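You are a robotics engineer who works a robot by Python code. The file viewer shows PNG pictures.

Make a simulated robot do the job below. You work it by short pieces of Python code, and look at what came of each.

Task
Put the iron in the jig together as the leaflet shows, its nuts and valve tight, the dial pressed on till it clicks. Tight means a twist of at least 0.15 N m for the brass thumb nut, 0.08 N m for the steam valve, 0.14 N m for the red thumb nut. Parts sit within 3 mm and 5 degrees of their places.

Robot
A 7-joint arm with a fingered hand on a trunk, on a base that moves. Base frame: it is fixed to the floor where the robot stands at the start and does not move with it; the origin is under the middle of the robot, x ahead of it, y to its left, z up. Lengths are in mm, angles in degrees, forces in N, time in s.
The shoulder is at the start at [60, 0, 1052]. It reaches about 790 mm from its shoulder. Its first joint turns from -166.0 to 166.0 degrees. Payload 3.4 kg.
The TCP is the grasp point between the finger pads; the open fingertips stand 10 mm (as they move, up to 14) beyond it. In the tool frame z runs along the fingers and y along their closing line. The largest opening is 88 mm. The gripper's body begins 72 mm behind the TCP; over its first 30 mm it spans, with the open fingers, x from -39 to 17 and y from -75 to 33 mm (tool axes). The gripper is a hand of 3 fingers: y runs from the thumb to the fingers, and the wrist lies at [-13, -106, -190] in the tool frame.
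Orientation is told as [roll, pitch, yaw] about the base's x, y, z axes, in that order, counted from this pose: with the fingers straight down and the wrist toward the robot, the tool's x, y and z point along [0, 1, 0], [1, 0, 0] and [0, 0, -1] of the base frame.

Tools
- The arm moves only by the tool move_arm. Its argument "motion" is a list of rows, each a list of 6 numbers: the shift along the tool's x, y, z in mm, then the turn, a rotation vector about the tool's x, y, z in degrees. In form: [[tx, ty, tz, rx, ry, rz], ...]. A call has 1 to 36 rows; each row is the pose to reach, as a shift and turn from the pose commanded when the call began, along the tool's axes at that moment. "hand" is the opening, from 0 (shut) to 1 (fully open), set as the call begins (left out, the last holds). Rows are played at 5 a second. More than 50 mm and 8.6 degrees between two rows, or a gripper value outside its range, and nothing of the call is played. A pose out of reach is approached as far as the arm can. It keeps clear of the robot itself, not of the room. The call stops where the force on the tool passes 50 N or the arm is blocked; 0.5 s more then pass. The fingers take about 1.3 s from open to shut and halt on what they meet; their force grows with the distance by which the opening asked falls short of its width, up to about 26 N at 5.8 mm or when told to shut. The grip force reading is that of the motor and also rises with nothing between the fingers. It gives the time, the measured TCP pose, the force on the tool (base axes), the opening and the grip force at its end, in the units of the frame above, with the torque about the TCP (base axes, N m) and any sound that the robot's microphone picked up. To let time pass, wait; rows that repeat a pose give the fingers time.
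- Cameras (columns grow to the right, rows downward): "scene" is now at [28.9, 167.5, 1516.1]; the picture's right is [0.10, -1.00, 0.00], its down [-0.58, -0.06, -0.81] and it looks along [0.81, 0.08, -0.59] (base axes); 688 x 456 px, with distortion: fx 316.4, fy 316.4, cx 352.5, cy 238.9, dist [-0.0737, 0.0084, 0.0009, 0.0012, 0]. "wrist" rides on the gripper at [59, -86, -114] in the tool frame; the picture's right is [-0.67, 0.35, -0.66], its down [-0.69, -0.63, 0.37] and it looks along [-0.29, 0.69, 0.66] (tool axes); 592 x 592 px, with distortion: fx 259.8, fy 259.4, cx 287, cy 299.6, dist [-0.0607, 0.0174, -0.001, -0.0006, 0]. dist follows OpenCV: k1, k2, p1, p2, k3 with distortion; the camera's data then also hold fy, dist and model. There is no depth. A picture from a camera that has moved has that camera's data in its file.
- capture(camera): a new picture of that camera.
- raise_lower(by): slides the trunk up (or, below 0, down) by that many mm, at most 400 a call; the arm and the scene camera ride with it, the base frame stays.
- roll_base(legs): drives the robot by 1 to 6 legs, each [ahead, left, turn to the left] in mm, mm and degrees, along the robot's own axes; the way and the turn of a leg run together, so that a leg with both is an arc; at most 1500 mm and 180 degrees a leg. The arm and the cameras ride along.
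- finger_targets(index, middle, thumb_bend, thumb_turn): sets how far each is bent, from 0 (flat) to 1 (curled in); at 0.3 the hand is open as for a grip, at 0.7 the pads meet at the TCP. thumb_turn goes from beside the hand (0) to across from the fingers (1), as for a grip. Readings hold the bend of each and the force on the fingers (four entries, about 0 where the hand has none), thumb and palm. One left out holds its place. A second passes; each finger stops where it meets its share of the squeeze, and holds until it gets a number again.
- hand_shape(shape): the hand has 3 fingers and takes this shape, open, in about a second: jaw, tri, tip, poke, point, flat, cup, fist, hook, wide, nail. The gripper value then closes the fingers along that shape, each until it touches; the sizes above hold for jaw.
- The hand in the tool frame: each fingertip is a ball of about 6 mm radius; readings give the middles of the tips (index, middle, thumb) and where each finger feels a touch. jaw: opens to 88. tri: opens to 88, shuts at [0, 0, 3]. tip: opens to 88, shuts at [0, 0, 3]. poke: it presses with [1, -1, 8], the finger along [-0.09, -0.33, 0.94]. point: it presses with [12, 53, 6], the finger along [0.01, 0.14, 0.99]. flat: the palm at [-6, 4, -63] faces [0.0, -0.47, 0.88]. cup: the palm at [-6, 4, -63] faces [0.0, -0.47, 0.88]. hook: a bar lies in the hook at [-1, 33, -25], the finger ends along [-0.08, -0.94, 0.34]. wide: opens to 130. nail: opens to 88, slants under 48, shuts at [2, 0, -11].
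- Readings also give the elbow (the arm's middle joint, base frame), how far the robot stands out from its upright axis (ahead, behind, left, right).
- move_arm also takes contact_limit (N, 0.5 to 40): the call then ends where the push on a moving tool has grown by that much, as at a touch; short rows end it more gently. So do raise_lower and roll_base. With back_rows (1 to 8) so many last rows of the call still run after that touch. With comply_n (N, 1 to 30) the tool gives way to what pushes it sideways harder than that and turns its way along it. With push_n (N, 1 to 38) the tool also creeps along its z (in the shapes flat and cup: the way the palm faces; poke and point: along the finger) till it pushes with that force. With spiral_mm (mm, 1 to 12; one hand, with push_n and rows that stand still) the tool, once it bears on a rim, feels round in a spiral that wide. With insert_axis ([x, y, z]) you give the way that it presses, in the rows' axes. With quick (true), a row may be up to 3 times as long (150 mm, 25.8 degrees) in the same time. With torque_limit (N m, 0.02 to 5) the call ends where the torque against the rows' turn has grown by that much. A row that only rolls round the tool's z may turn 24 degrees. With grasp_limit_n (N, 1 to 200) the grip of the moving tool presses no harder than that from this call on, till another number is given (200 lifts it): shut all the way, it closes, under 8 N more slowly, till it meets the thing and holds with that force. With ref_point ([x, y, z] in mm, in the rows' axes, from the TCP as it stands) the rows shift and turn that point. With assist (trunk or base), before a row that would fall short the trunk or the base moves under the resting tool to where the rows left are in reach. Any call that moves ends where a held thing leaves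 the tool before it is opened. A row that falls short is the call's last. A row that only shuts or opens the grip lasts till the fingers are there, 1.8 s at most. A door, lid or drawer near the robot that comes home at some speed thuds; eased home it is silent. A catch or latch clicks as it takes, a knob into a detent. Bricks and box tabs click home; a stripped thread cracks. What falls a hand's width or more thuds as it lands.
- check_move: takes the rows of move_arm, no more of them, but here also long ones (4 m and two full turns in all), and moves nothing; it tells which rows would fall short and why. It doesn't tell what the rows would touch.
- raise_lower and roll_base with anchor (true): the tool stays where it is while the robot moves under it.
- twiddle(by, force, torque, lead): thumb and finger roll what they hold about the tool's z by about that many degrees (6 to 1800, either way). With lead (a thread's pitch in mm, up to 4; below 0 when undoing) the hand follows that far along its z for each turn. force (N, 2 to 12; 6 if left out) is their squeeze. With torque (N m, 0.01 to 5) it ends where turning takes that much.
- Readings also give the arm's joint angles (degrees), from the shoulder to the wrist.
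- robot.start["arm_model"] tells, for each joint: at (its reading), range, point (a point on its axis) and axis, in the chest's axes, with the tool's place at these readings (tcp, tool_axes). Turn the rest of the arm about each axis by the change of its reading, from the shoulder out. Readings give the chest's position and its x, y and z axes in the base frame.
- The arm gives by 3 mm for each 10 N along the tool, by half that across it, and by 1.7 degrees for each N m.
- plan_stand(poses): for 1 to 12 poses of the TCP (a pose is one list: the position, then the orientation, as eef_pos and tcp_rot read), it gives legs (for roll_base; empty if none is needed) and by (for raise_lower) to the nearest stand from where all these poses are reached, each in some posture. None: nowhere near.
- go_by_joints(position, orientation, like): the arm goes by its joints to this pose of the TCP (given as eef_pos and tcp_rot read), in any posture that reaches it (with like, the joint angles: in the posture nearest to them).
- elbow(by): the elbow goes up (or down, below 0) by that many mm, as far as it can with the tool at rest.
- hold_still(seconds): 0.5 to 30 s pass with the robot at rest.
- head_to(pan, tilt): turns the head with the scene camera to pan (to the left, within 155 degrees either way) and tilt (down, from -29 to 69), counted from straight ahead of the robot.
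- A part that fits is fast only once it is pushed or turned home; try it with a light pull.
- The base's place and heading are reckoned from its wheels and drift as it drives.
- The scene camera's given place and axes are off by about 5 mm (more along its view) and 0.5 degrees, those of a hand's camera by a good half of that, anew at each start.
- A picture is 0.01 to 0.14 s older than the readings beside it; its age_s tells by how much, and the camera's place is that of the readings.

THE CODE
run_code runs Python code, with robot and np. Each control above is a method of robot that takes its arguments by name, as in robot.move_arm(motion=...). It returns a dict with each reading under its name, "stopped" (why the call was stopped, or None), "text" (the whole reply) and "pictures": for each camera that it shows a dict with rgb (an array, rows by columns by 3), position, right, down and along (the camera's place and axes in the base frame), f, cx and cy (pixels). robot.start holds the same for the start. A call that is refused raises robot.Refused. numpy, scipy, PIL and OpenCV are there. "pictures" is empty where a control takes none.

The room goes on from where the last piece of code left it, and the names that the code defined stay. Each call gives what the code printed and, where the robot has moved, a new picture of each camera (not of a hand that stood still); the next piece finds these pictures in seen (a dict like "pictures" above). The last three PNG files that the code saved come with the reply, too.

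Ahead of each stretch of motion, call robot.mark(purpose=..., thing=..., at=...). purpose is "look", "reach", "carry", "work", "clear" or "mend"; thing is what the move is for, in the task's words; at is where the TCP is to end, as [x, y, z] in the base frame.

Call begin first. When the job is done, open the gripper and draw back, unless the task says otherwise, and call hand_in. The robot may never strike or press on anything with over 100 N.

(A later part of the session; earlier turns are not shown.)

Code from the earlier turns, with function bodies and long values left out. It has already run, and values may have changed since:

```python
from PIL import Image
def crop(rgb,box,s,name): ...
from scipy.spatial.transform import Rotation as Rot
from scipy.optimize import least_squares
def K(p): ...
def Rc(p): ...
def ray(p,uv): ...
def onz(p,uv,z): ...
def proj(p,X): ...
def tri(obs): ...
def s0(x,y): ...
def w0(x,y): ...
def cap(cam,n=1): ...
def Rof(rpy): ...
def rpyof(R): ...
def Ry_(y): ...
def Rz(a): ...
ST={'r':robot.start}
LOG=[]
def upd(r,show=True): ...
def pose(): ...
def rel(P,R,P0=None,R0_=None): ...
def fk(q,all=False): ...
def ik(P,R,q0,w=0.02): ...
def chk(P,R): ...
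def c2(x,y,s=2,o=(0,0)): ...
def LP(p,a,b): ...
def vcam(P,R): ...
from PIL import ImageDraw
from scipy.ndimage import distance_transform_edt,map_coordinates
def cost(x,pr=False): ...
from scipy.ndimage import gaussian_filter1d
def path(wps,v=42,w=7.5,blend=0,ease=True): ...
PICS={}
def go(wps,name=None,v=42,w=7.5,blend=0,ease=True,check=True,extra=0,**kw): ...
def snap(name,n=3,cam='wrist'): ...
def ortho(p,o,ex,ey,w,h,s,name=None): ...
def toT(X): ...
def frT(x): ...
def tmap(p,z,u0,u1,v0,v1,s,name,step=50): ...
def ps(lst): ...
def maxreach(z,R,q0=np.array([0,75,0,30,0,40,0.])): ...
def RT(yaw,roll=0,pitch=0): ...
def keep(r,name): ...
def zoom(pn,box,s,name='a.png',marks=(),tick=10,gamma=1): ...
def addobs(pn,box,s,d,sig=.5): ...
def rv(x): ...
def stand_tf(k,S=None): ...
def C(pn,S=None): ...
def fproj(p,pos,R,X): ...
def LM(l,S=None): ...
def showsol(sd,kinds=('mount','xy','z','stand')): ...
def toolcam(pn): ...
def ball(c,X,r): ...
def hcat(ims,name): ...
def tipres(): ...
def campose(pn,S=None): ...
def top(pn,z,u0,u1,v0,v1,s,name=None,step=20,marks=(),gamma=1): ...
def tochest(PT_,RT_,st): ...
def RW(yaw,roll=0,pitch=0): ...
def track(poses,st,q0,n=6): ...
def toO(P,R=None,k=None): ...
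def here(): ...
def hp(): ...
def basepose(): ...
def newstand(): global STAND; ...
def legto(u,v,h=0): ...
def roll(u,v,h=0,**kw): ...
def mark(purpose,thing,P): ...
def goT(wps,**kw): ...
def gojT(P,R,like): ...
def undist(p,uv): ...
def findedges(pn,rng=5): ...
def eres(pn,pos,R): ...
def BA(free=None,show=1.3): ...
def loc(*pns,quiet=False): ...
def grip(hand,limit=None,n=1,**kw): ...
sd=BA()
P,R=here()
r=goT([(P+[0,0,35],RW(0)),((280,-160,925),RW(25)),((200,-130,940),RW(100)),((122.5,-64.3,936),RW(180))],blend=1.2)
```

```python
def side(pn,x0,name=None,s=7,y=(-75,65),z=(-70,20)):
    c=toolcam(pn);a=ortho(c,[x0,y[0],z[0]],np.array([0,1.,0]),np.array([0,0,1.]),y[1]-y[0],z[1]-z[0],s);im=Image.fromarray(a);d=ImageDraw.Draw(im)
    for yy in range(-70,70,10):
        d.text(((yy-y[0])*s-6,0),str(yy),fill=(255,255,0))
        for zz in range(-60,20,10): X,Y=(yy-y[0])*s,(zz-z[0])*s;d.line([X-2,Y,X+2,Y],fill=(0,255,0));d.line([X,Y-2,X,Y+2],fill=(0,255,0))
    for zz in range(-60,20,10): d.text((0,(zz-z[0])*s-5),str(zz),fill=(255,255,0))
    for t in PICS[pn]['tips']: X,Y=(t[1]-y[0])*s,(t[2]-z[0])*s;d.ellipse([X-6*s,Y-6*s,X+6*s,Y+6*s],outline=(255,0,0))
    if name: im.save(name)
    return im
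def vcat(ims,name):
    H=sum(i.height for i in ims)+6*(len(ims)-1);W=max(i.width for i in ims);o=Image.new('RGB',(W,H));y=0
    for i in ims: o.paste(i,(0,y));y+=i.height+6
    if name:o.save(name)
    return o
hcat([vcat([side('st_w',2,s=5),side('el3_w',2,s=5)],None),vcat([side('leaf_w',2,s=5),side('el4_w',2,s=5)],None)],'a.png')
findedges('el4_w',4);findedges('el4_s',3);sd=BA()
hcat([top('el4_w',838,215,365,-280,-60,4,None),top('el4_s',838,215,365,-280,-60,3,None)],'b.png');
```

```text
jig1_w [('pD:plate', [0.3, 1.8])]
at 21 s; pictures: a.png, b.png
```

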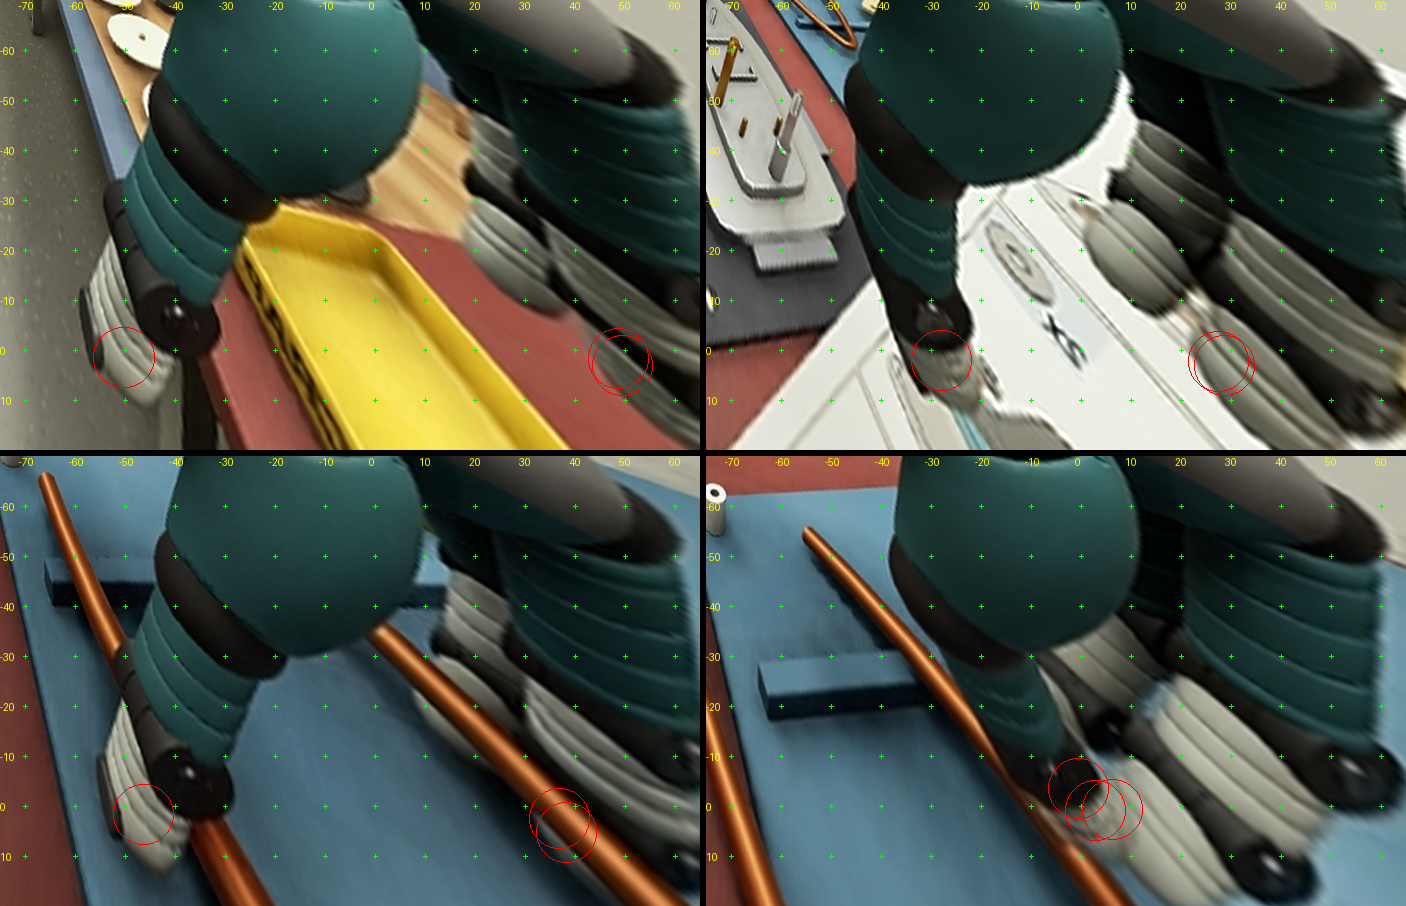

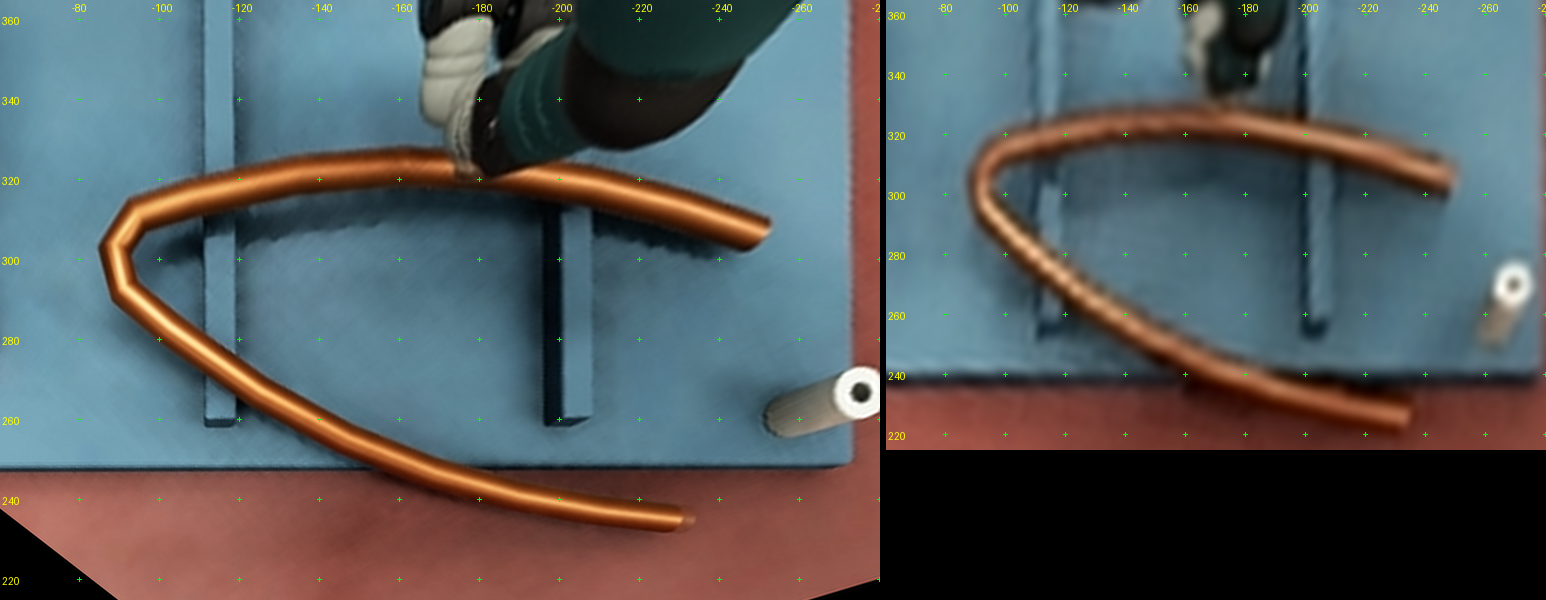

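```python
bx=(265,255,365,355)
ims=[zoom(k,bx,7,None,[(ball(toolcam(k),t,6),(255,0,0),'l') for t in PICS[k]['tips'][:2]],gamma=.6) for k in ('st_w','el3_w','leaf_w','el4_w')]
vcat([hcat(ims[:2],'a.png'),hcat(ims[2:],'a.png')],'a.png');
```

```text
at 21 s; pictures: a.png
```

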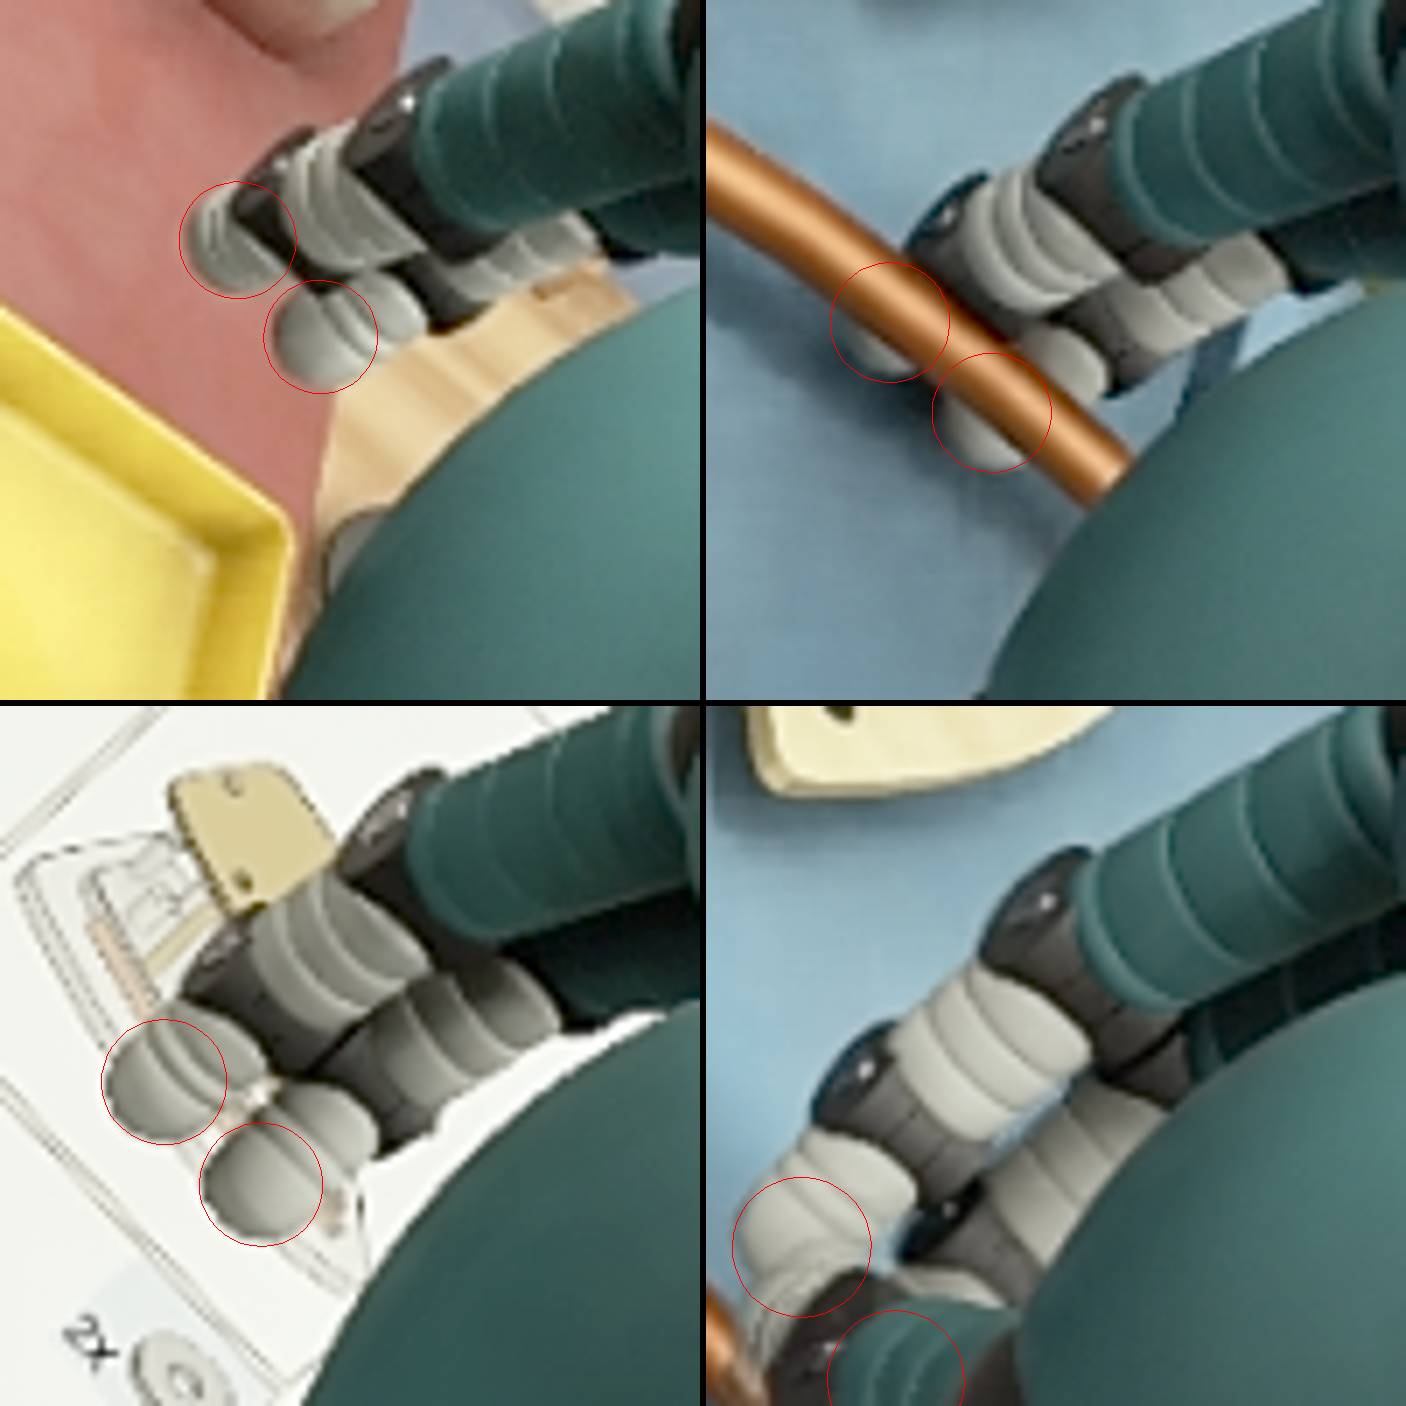

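```python
def onx(pn,uv,x):
    o,d=ray(toolcam(pn),uv);return o+d*(x-o[0])/d[0]
for pn,dip,pip in [('st_w',(275,168),(395,112)),('el3_w',(244,218),(384,130)),('leaf_w',(225,249),(388,114)),('el4_w',(156,369),(334,199))]:
    t=np.array(PICS[pn]['tips'][0])
    for xo in (5,7):
        a=onx(pn,c2(*dip,7,bx),t[0]+xo);b=onx(pn,c2(*pip,7,bx),t[0]+xo)
        print(pn,xo,'tip',t,'dip',a,'pip',b,'len %.1f %.1f slant %.0f'%(np.linalg.norm((t-a)[1:]),np.linalg.norm((a-b)[1:]),np.degrees(np.arctan2(t[1]-a[1],t[2]-a[2]))))
# element centre line from copper mask
def cmask(p):
    a=p['rgb'].astype(float);return (a[...,0]-a[...,2]>45)&(a[...,1]-a[...,2]>0.22*(a[...,0]-a[...,2]))
from scipy.interpolate import splprep,splev
c=C('el1_w');im=ortho(c,[365,-70,841.5],np.array([0,-1.,0]),np.array([-1.,0,0]),180,110,5);m=cmask({'rgb':im})
EL=[]
for v in range(-90,-240,-10):
    col=m[:,int((-70-v)*5)];us=365-(np.where(col)[0]+.5)/5
    a=us[us<307];b=us[us>307];print(v,[(round(x.mean(),1),round(np.ptp(x),1)) for x in (a,b) if len(x)])
print(365-(np.where(m[:,40:55].any(1))[0].mean()+.5)/5,-70-(np.where(m[285:292].any(0))[0][[0,-1]]+.5)/5)
```

```text
st_w 5 tip [ 5.4 48.7  1.6] dip [10.4  47.87 -8.94] pip [ 10.4   44.39 -25.98] len 10.6 17.4 slant 4
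st_w 7 tip [ 5.4 48.7  1.6] dip [ 12.4   42.34 -13.21] pip [ 12.4   38.99 -29.56] len 16.1 16.7 slant 23
el3_w 5 tip [ 4.7 38.2  5.2] dip [ 9.7  42.1  -6.52] pip [  9.7   43.68 -24.28] len 12.3 17.8 slant -18
el3_w 7 tip [ 4.7 38.2  5.2] dip [ 11.7   36.87 -10.83] pip [ 11.7   38.38 -27.88] len 16.1 17.1 slant 5
leaf_w 5 tip [ 4.9 28.7  3. ] dip [ 9.9  36.99 -6.45] pip [  9.9   46.22 -24.05] len 12.6 19.9 slant -41
leaf_w 7 tip [ 4.9 28.7  3. ] dip [ 11.9   31.95 -10.78] pip [ 11.9   40.8  -27.67] len 14.2 19.1 slant -13
el4_w 5 tip [4.4 6.2 0.6] dip [ 9.4  21.19 -4.42] pip [  9.4   35.77 -20.8 ] len 15.8 21.9 slant -71
el4_w 7 tip [4.4 6.2 0.6] dip [11.4  16.83 -8.79] pip [ 11.4   30.83 -24.52] len 14.2 21.1 slant -49
-90 [(np.float64(294.7), np.float64(8.0)), (np.float64(319.0), np.float64(8.2))]
-100 [(np.float64(290.0), np.float64(7.8)), (np.float64(323.7), np.float64(8.0))]
-110 [(np.float64(285.8), np.float64(7.8)), (np.float64(328.0), np.float64(8.2))]
-120 [(np.float64(281.8), np.float64(7.4)), (np.float64(332.1), np.float64(8.0))]
-130 [(np.float64(278.8), np.float64(7.4)), (np.float64(335.0), np.float64(7.8))]
-140 [(np.float64(275.8), np.float64(7.4)), (np.float64(338.0), np.float64(7.8))]
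-150 [(np.float64(273.8), np.float64(7.0)), (np.float64(339.9), np.float64(7.6))]
-160 [(np.float64(272.1), np.float64(6.8)), (np.float64(341.6), np.float64(7.8))]
-170 [(np.float64(270.8), np.float64(7.0)), (np.float64(342.9), np.float64(7.6))]
-180 [(np.float64(270.0), np.float64(7.0)), (np.float64(343.7), np.float64(7.6))]
-190 [(np.float64(344.6), np.float64(7.8))]
-200 [(np.float64(344.5), np.float64(7.6))]
-210 [(np.float64(269.2), np.float64(6.6)), (np.float64(344.5), np.float64(8.0))]
-220 [(np.float64(269.9), np.float64(6.8)), (np.float64(345.9), np.float64(0.4))]
-230 [(np.float64(270.4), np.float64(6.6))]
307.0 [-76.3 -82.9]
at 21 s; pictures: none, as the robot has not moved
```

```python
hw=np.array([[0,0],[3.5,8.6],[10.5,12.15],[20.5,16.85],[30.5,21.1],[40.5,25.15],[50.5,28.1],[60.5,31.1],[70.5,33.05],[80.5,34.75],[90.5,36.05],[100.5,36.85],[110.5,37.5],[120.5,37.6],[130.5,37.6],[140.5,37.2],[150.5,36.6],[158,36.2]])
ELM=np.array([[-s,-h,0] for s,h in hw[::-1]]+[[-s,h,0] for s,h in hw[1:]])  # x toward nose, apex at 0
def dense(M,step=3):
    d=np.r_[0,np.cumsum(np.linalg.norm(np.diff(M,axis=0),axis=1))];t=np.arange(0,d[-1],step);return np.stack([np.interp(t,d,M[:,k]) for k in range(3)],1)
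ELD=dense(ELM);print('com',ELD.mean(0))
def T6(x): return Rot.from_euler('xyz',x[3:],degrees=True).as_matrix(),np.array(x[:3])
def fit_el(cams,x0,prior=(20,20,5,15,15,20),rng=(12,5,4)):
    x0=np.array(x0,float);x=x0.copy()
    for rg in rng:
        obs=[]
        for c in cams:
            R,t=T6(x);X=ELD@R.T+t;uv=proj(c,X);tg=np.gradient(uv,axis=0);tg/=np.linalg.norm(tg,axis=1)[:,None];n=np.c_[-tg[:,1],tg[:,0]]
            m=gaussian_filter1d(cmask(c).astype(float),.1);dep=(X-c['position'])@c['along'];w=7*c['f']/dep
            for i in range(2,len(X)-2):
                s=np.arange(-rg-w[i],rg+w[i],.25);pr=map_coordinates(m,(uv[i]+s[:,None]*n[i]).T[::-1],order=1)>.5
                if pr[0] or pr[-1] or not pr.any(): continue
                j=np.where(pr)[0];ww=(j[-1]-j[0])*.25
                if .7*w[i]<ww<1.45*w[i]: obs.append((c,i,uv[i]+n[i]*(s[j[0]]+s[j[-1]])/2,n[i]))
        def f(y):
            R,t=T6(y);X=ELD@R.T+t;U_={id(c):proj(c,X) for c in cams}
            return np.r_[[(U_[id(c)][i]-q)@n/.5 for c,i,q,n in obs],(y-x0)/np.array(prior)]
        s_=least_squares(f,x,loss='soft_l1');x=s_.x
    print('fit',x,len(obs),'rms',np.sqrt(np.mean(s_.fun**2)).round(2),'sd',np.sqrt(np.diag(np.linalg.inv(s_.jac.T@s_.jac))));return x
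xe0=fit_el([C('el1_w'),C('el2_w'),C('st_w')],[307,-79.5,841.5,0,0,90])
xe=fit_el([C('el4_w'),C('el4_s')],[301,-90,843,-8,-3,78])
R,t=T6(xe);X=ELD@R.T+t;print(X[::8])
hcat([zoom('el4_w',(130,250,350,540),4,None,[(proj(C('el4_w'),X),(0,255,0),'l')]),zoom('el4_s',(315,120,405,180),7,None,[(proj(C('el4_s'),X),(0,255,0),'l')])],'a.png');
```

```text
com [-75.36  -0.15   0.  ]
fit [307.36 -79.6  841.11  -0.6   -0.26  89.86] 254 rms 0.58 sd [0.29 0.12 0.39 0.14 0.25 0.17]
fit [297.22 -90.19 846.62 -10.33  -6.4   81.09] 186 rms 0.57 sd [0.48 0.17 0.74 0.33 0.38 0.22]
[[ 307.97 -251.54  835.47]
 [ 312.88 -228.23  838.37]
 [ 316.58 -204.68  841.04]
 [ 318.34 -180.86  843.35]
 [ 318.11 -156.94  845.27]
 [ 315.1  -133.18  846.63]
 [ 309.44 -109.88  847.43]
 [ 297.82  -90.57  846.71]
 [ 280.44 -103.43  842.2 ]
 [ 267.91 -123.47  838.06]
 [ 257.58 -144.78  834.25]
 [ 249.98 -167.29  830.89]
 [ 244.29 -190.4   827.86]
 [ 240.46 -213.93  825.16]
 [ 237.97 -237.68  822.71]]
at 21 s; pictures: a.png
```

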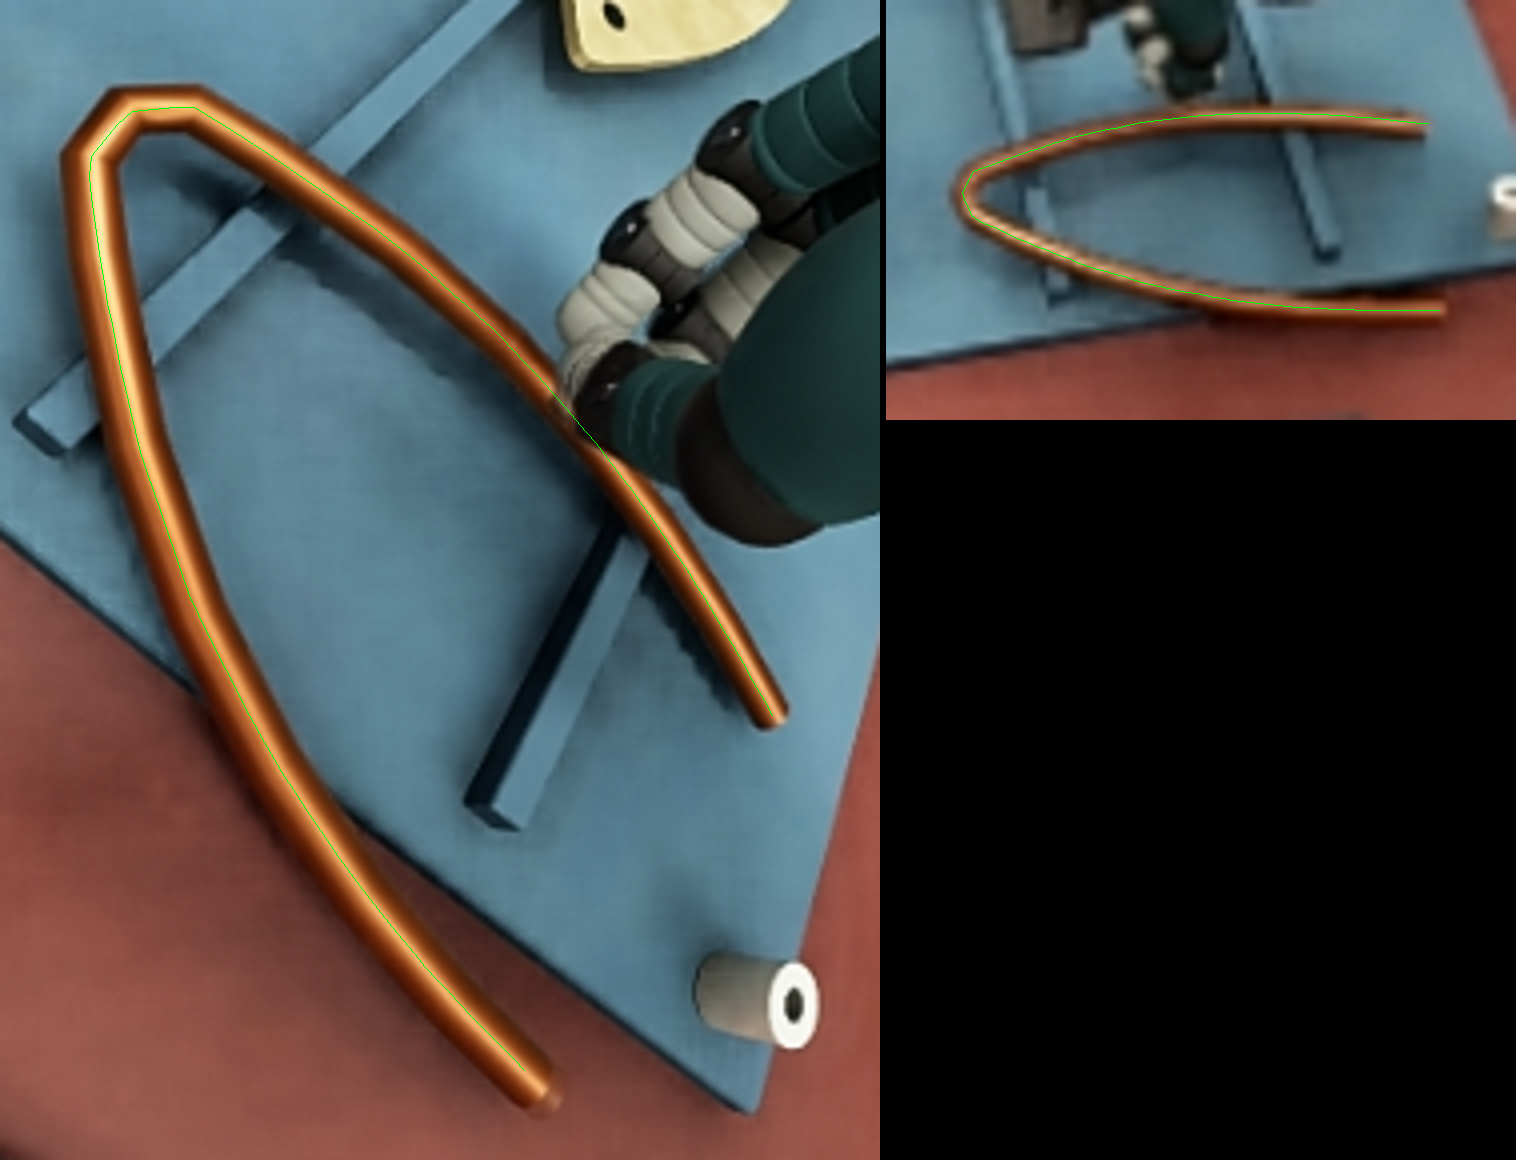

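```python
G=np.array([318.4,-163,847.0]);Rg=RW(0,4.5,0)
mark('mend','heating element',G)
goT([(G+[0,0,17],Rg),(G,Rg)],v=9,hand=0.33,blend=.7)
grip(0,15,n=3)
snap('el5',1)
print(ST['r'].get('touch'))
```

```text
t 22.9 pos [733.5, 121.4, 846.1] rot [4.3, -0.1, 10.8] F [-1.1, 0.3, 0.4] T [0.02, 0.0, 0.02] open 28.4 gf 0.0 stop None
    {"joints allow a turn about the tool's z of": [0.0, -130.0]}
  T: [ 318.6 -163.6  846.1] yaw -0.3 roll 4.3 pitch -0.1 q [7, 18, 7, 110, 6, 15, -5] chest z 961.4
t 25.1 pos [733.7, 121.6, 846.1] rot [4.3, -0.2, 10.8] F [-0.2, -0.2, -1.3] T [-0.05, 0.01, -0.03] open 1.5 gf 14.9 stop None
    {'mean force': [-0.09, 0.07, -0.03], 'touch': [[8.1, 6.2, -9.5], None, None], "joints allow a turn about the tool's z of": [0.0, -130.0]}
  tips [[5.9, 2.6, 3.2], [-9.6, 2.5, 0.7], [0.3, -1.2, 0.6]] ff [2.0, 0.0, 0.0, 0.0, 0.0, 0.0]
[[8.1, 6.2, -9.5], None, None]
at 25 s; pictures: scene, wrist
```

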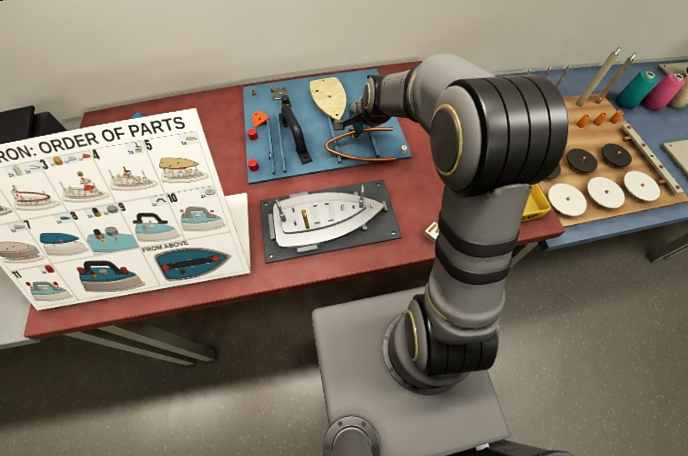

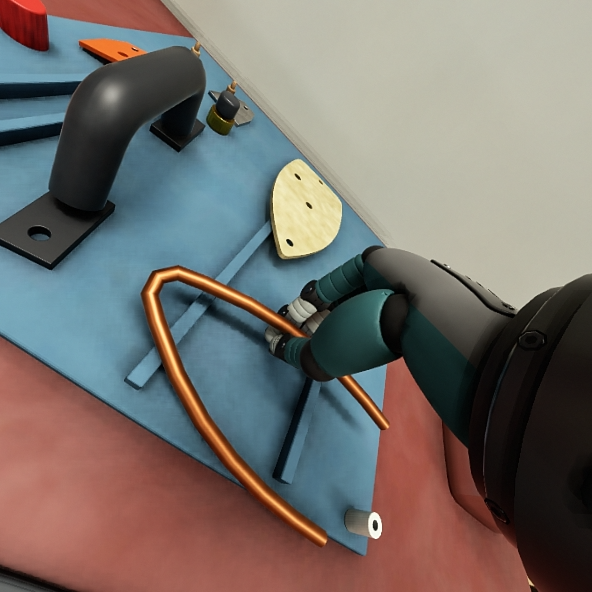

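```python
print(ST['r']['bend'],[ (l['bend'],l['fingertips'],l['grasp_force']) for l in LOG[-4:]])
snap('el5',3);snap('el5',2,'scene');findedges('el5_w',4);findedges('el5_s',3);loc('el5_w','el5_s')
xe=fit_el([C('el5_w'),C('el5_s')],xe+[0,0,5,-5,0,0])
R,t=T6(xe);X=ELD@R.T+t;P,Rt=here();Xt=(X-P)@Rt;print(Xt[np.abs(Xt[:,0])<12])
zoom('el5_w',(240,260,380,400),9,'a.png',[(ball(toolcam('el5_w'),t,6),(255,0,0),'l') for t in PICS['el5_w']['tips']],gamma=.7);
```

```text
[0.71, 0.72, 0.71, 1.0] [([0.39, 0.42, 0.33, 0.98], [[4.7, 38.2, 5.2], [-8.7, 36.8, 2.5], [-0.1, -46.4, 1.6]], 18.3), ([0.71, 0.72, 0.83, 1.0], [[4.4, 6.2, 0.6], [-9.8, 2.9, 0.9], [1.1, -0.6, -3.6]], 18.2), ([0.57, 0.57, 0.57, 1.0], [[5.5, 19.6, 2.1], [-9.2, 20.6, 2.6], [-0.3, -21.0, 3.0]], 0.0), ([0.71, 0.72, 0.71, 1.0], [[5.9, 2.6, 3.2], [-9.6, 2.5, 0.7], [0.3, -1.2, 0.6]], 14.9)]
loc [('el5_w', ['mAB', 'mCD', 'mDA'], array([-0.14, -0.19,  0.11, -0.02, -0.  , -0.02])), ('el5_s', ['pAB', 'pBC', 'pCD', 'pDA', 'mAB', 'mCD', 'mDA'], array([ 0.  , -0.11,  0.13, -0.03, -0.  ,  0.02]))] [(('stand', 1), array([-2.99,  2.61, -0.18]), array([0.25, 0.52, 0.05]))]
fit [302.04 -91.44 847.85 -21.86  -1.26  82.3 ] 174 rms 0.62 sd [0.41 0.17 0.65 0.5  0.32 0.18]
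[[-10.94   4.45 -13.75]
 [ -7.96   4.37 -13.4 ]
 [ -4.98   4.29 -13.06]
 [ -2.     4.21 -12.71]
 [  0.97   4.08 -12.34]
 [  3.95   3.93 -11.97]
 [  6.92   3.78 -11.6 ]
 [  9.88   3.54 -11.19]
 [ 11.71 -54.66  12.21]
 [  8.85 -55.57  12.27]
 [  5.99 -56.48  12.33]
 [  3.12 -57.34  12.37]
 [  0.24 -58.18  12.41]
 [ -2.64 -59.03  12.44]
 [ -5.53 -59.83  12.46]
 [ -8.44 -60.57  12.44]
 [-11.34 -61.31  12.43]]
at 25 s; pictures: a.png
```

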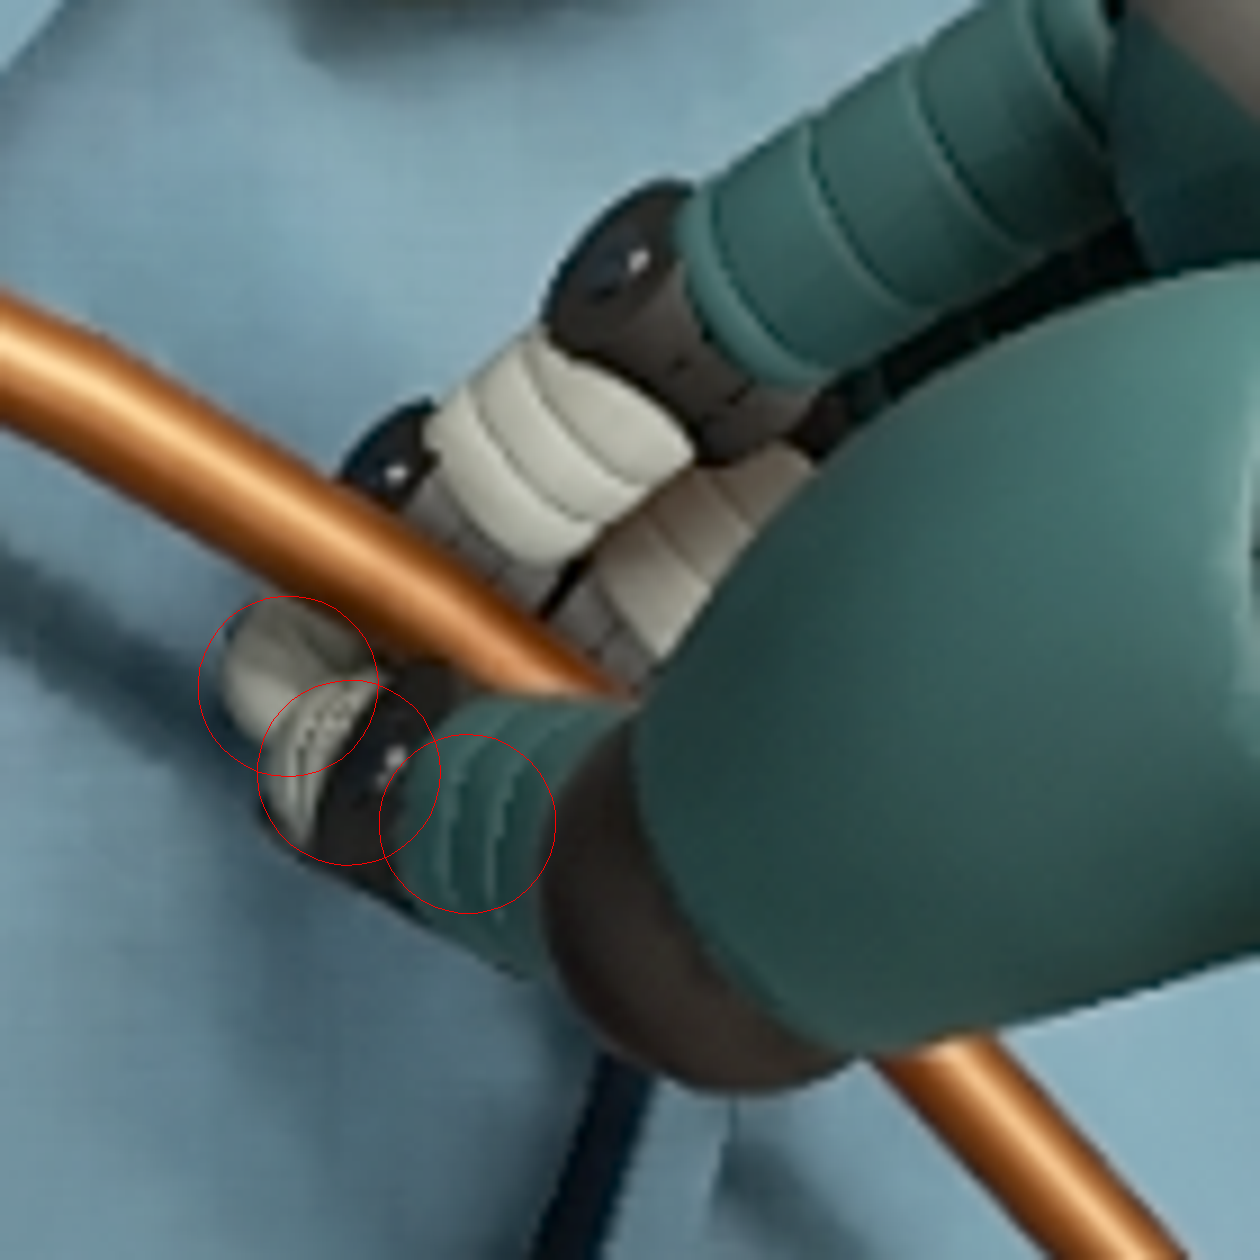

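```python
goT(((319,-163,848.6),RW(0,4.5,0)),hand=0.22,extra=2)
print(ST['r']['fingertips'])
snap('el6',3);snap('el6',2,'scene');loc('el6_w','el6_s',quiet=True)
xe=fit_el([C('el6_w'),C('el6_s')],[299,-91,846.6,-11,-6,82])
def incam(pn):
    """TCP pose in table frame as the picture has it"""
    pos,R=campose(pn);c=toolcam(pn);Rt=R@Rc(c).T;return pos-Rt@c['position'],Rt
R,t=T6(xe);X=ELD@R.T+t;P,Rt=incam('el6_w');print(P,rpyof(Rt));Xt=(X-P)@Rt;print(Xt[(np.abs(Xt[:,0])<12)&(Xt[:,1]>-20)])
zoom('el6_w',(240,260,380,400),7,'a.png',[(ball(toolcam('el6_w'),t,5),(255,0,0),'l') for t in PICS['el6_w']['tips']]+[(proj(C('el6_w'),X),(0,255,0),'l')],gamma=.7);
```

```text
t 26.3 pos [734.0, 121.4, 850.1] rot [4.3, -0.2, 10.8] F [0.0, -0.5, 0.9] T [0.01, 0.05, 0.05] open 17.2 gf 0.1 stop None
    {'mean force': [0.05, 0.2, -0.08], "joints allow a turn about the tool's z of": [0.0, -130.0]}
  T: [ 319.1 -163.8  850.1] yaw -0.3 roll 4.3 pitch -0.2 q [7, 18, 7, 110, 6, 15, -4] chest z 961.4
[[4.5, 16.1, 3.6], [-9.8, 14.9, 2.9], [0.3, -16.1, 2.8]]
fit [304.37 -92.64 843.99  -7.28  -3.71  81.63] 183 rms 0.65 sd [0.42 0.17 0.64 0.28 0.31 0.18]
[ 319.4  -163.44  849.96] [ 4.26 -0.21 -0.41]
[[-11.07   7.32   5.87]
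 [ -8.07   7.24   5.96]
 [ -5.07   7.15   6.06]
 [ -2.08   7.02   6.16]
 [  0.92   6.86   6.26]
 [  3.91   6.7    6.37]
 [  6.89   6.45   6.48]
 [  9.86   6.     6.62]]
at 26 s; pictures: scene, wrist, a.png
```

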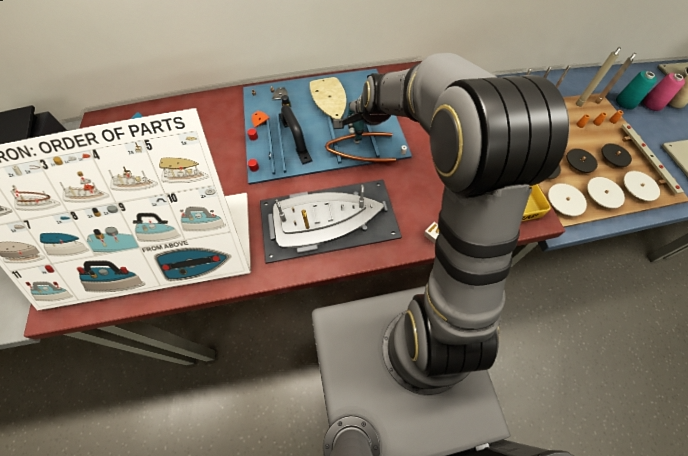

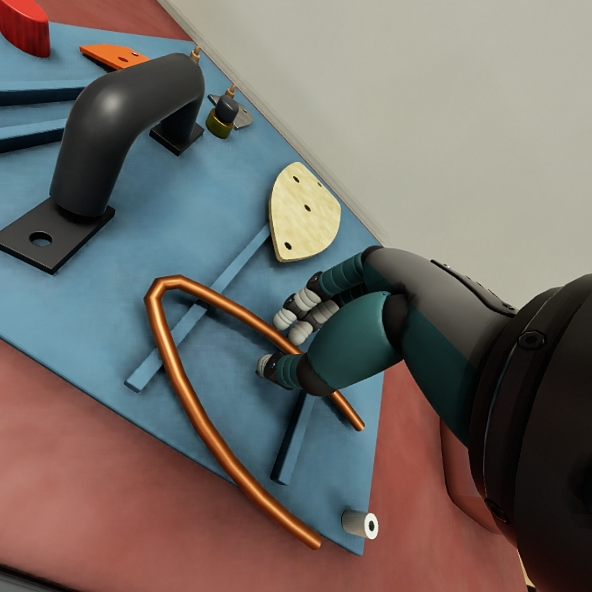

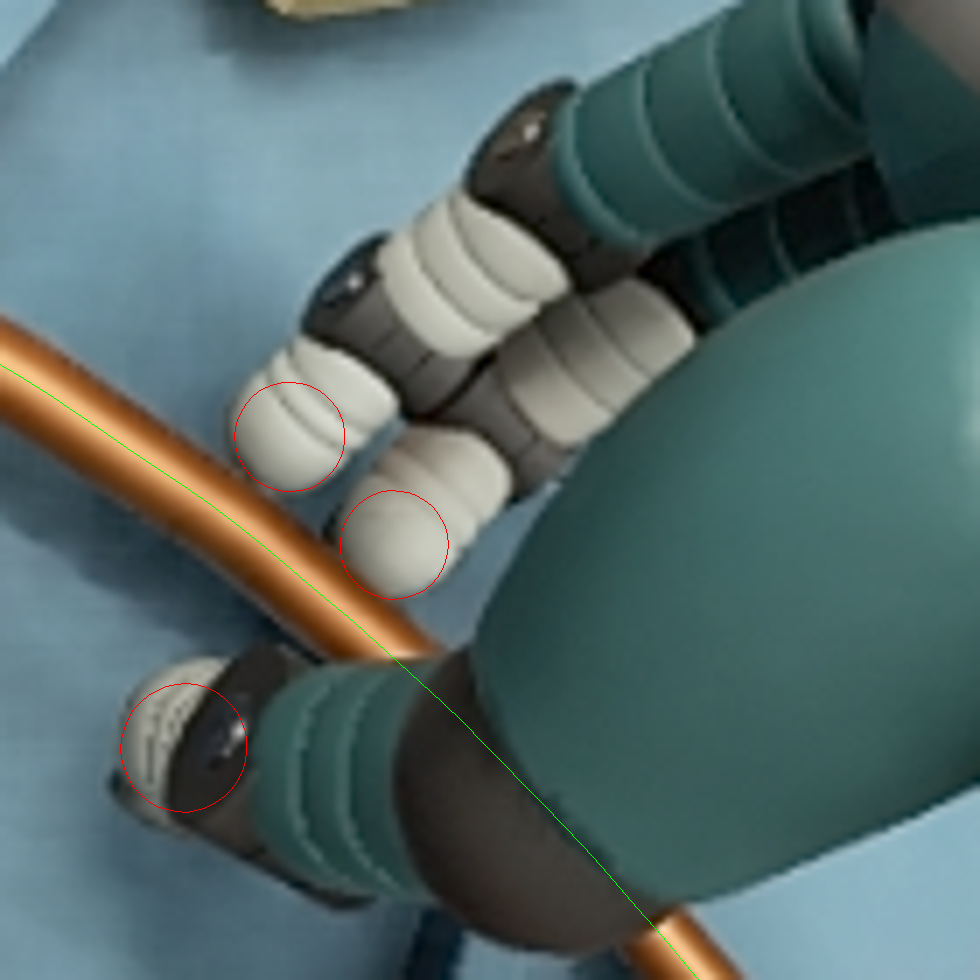

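```python
def relmove(d,rot=(0,0,0),n=1,**kw):
    """shift in table axes from the commanded pose"""
    P,R=here();dl=R.T@np.array(d,float);rl=R.T@np.array(rot,float)
    rows=[list(map(float,np.r_[dl,rl]*(i+1)/n)) for i in range(n)]+[list(map(float,np.r_[dl,rl]))]*kw.pop('extra',0)
    r=upd(robot.move_arm(motion=rows,**kw));hp();return r
relmove([6.3,0,-2.6],n=2,extra=1)
snap('el7',3);loc('el7_w',quiet=True)
xe=fit_el([C('el6_w'),C('el6_s'),C('el7_w')],xe)
R,t=T6(xe);X=ELD@R.T+t;P,Rt=incam('el7_w');print(P,rpyof(Rt));Xt=(X-P)@Rt;print(Xt[(np.abs(Xt[:,0])<12)&(Xt[:,1]>-20)],ST['r']['fingertips'])
```

```text
t 27.2 pos [739.8, 122.3, 846.4] rot [4.3, -0.1, 10.8] F [0.6, 0.6, 0.5] T [-0.06, -0.04, -0.03] open 18.5 gf 0.1 stop None
    {"joints allow a turn about the tool's z of": [130.0, -130.0]}
  T: [ 324.9 -164.2  846.4] yaw -0.3 roll 4.3 pitch -0.1 q [7, 19, 7, 109, 6, 15, -4] chest z 961.4
fit [304.55 -92.8  843.66  -7.5   -3.67  81.6 ] 281 rms 0.66 sd [0.33 0.13 0.54 0.24 0.25 0.14]
[ 325.45 -163.54  846.4 ] [ 4.33 -0.12 -0.35]
[[-10.94   1.4    2.42]
 [ -7.94   1.32   2.52]
 [ -4.94   1.24   2.62]
 [ -1.95   1.11   2.73]
 [  1.04   0.96   2.84]
 [  4.04   0.81   2.96]
 [  7.02   0.56   3.08]
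 [  9.99   0.11   3.23]] [[4.3, 15.6, 3.4], [-10.8, 15.1, 4.1], [0.3, -16.1, 2.8]]
at 27 s; pictures: scene, wrist
```

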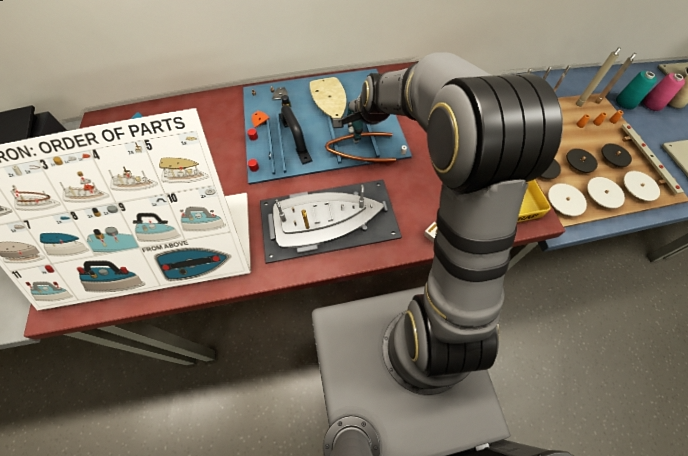

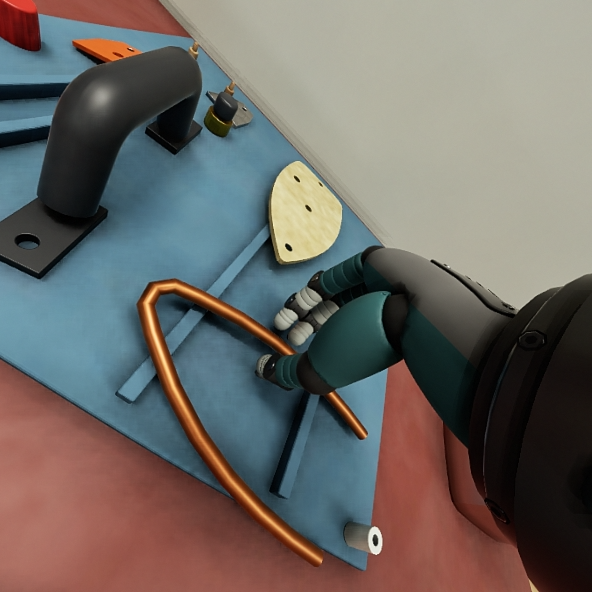

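```python
r=grip(0,5,n=3);print(r['bend'])
snap('el8',2);loc('el8_w',quiet=True)
xe2=fit_el([C('el8_w')],xe)
R,t=T6(xe2);X=ELD@R.T+t;P,Rt=incam('el8_w');Xt=(X-P)@Rt;print(Xt[(np.abs(Xt[:,0])<12)&(Xt[:,1]>-20)][::3])
```

```text
t 28.5 pos [739.9, 121.8, 845.1] rot [4.7, 0.3, 10.7] F [-0.5, 0.6, 0.3] T [0.0, 0.0, 0.04] open 0.2 gf 5.1 stop None
    {'mean force': [0.16, 0.12, 0.07], 'touch': [[4.0, 2.7, 2.9], [-8.9, 3.6, 3.0], [-0.5, -5.1, 2.0]], "joints allow a turn about the tool's z of": [130.0, -130.0]}
  tips [[4.3, 6.6, 4.1], [-8.6, 7.5, 4.5], [-0.2, -9.2, 3.7]] ff [3.2, 2.4, 0.0, 0.0, 5.7, 0.0]
[0.68, 0.69, 0.69, 1.0]
fit [304.82 -93.87 845.35  -7.46  -4.26  81.07] 94 rms 0.63 sd [1.29 0.39 2.2  0.92 0.74 0.48]
[[-11.38   0.84   1.14]
 [ -2.39   0.63   1.45]
 [  6.59   0.15   1.8 ]]
at 29 s; pictures: scene, wrist
```

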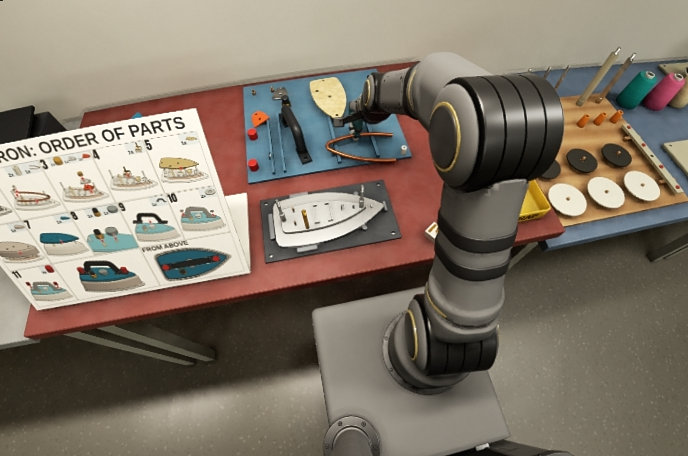

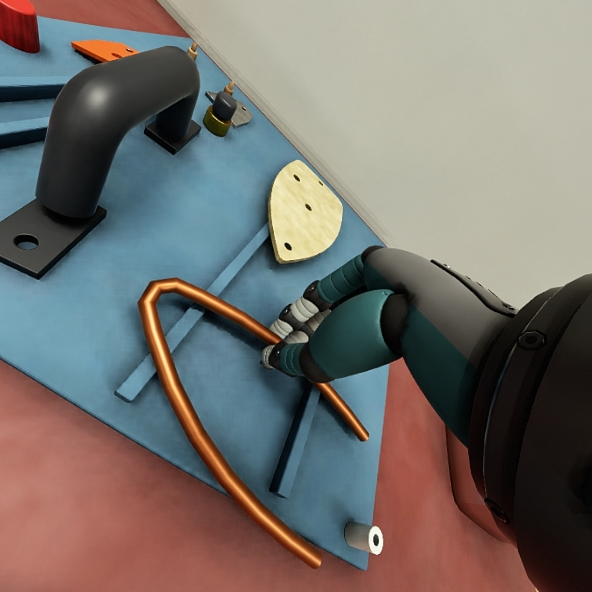

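```python
r=upd(robot.hold_still(seconds=1.5));print(r['fingertips'],r['finger forces'])
snap('el9',2);loc('el9_w',quiet=True)
xe2=fit_el([C('el9_w')],xe)
R,t=T6(xe2);X=ELD@R.T+t;P,Rt=incam('el9_w');print(P);Xt=(X-P)@Rt;print(Xt[(np.abs(Xt[:,0])<12)&(Xt[:,1]>-20)][::3])
hcat([zoom(k,(240,290,340,390),7,None,gamma=.7) for k in('el8_w','el9_w')],'a.png');
```

```text
t 30.0 pos [739.9, 122.0, 845.2] rot [4.9, 0.2, 10.7] F [-0.4, 0.7, -0.1] T [-0.01, 0.01, 0.01] open 0.8 gf 5.5 stop None
    {'mean force': [0.17, -0.26, 0.14], 'touch': [[5.5, 3.3, 1.6], [-9.0, 3.1, 2.6], [0.3, -4.3, 1.9]]}
[[5.0, 6.1, 2.7], [-8.6, 7.5, 4.5], [-0.2, -9.2, 3.7]] [3.4, 2.8, 0.0, 0.0, 5.8, 0.0]
fit [304.64 -93.8  845.27  -8.07  -4.28  81.18] 94 rms 0.55 sd [1.22 0.38 2.1  0.92 0.71 0.46]
[ 325.55 -164.24  846.15]
[[-11.31   0.75   0.88]
 [ -2.32   0.53   1.22]
 [  6.65   0.04   1.59]]
at 30 s; pictures: scene, wrist, a.png
```

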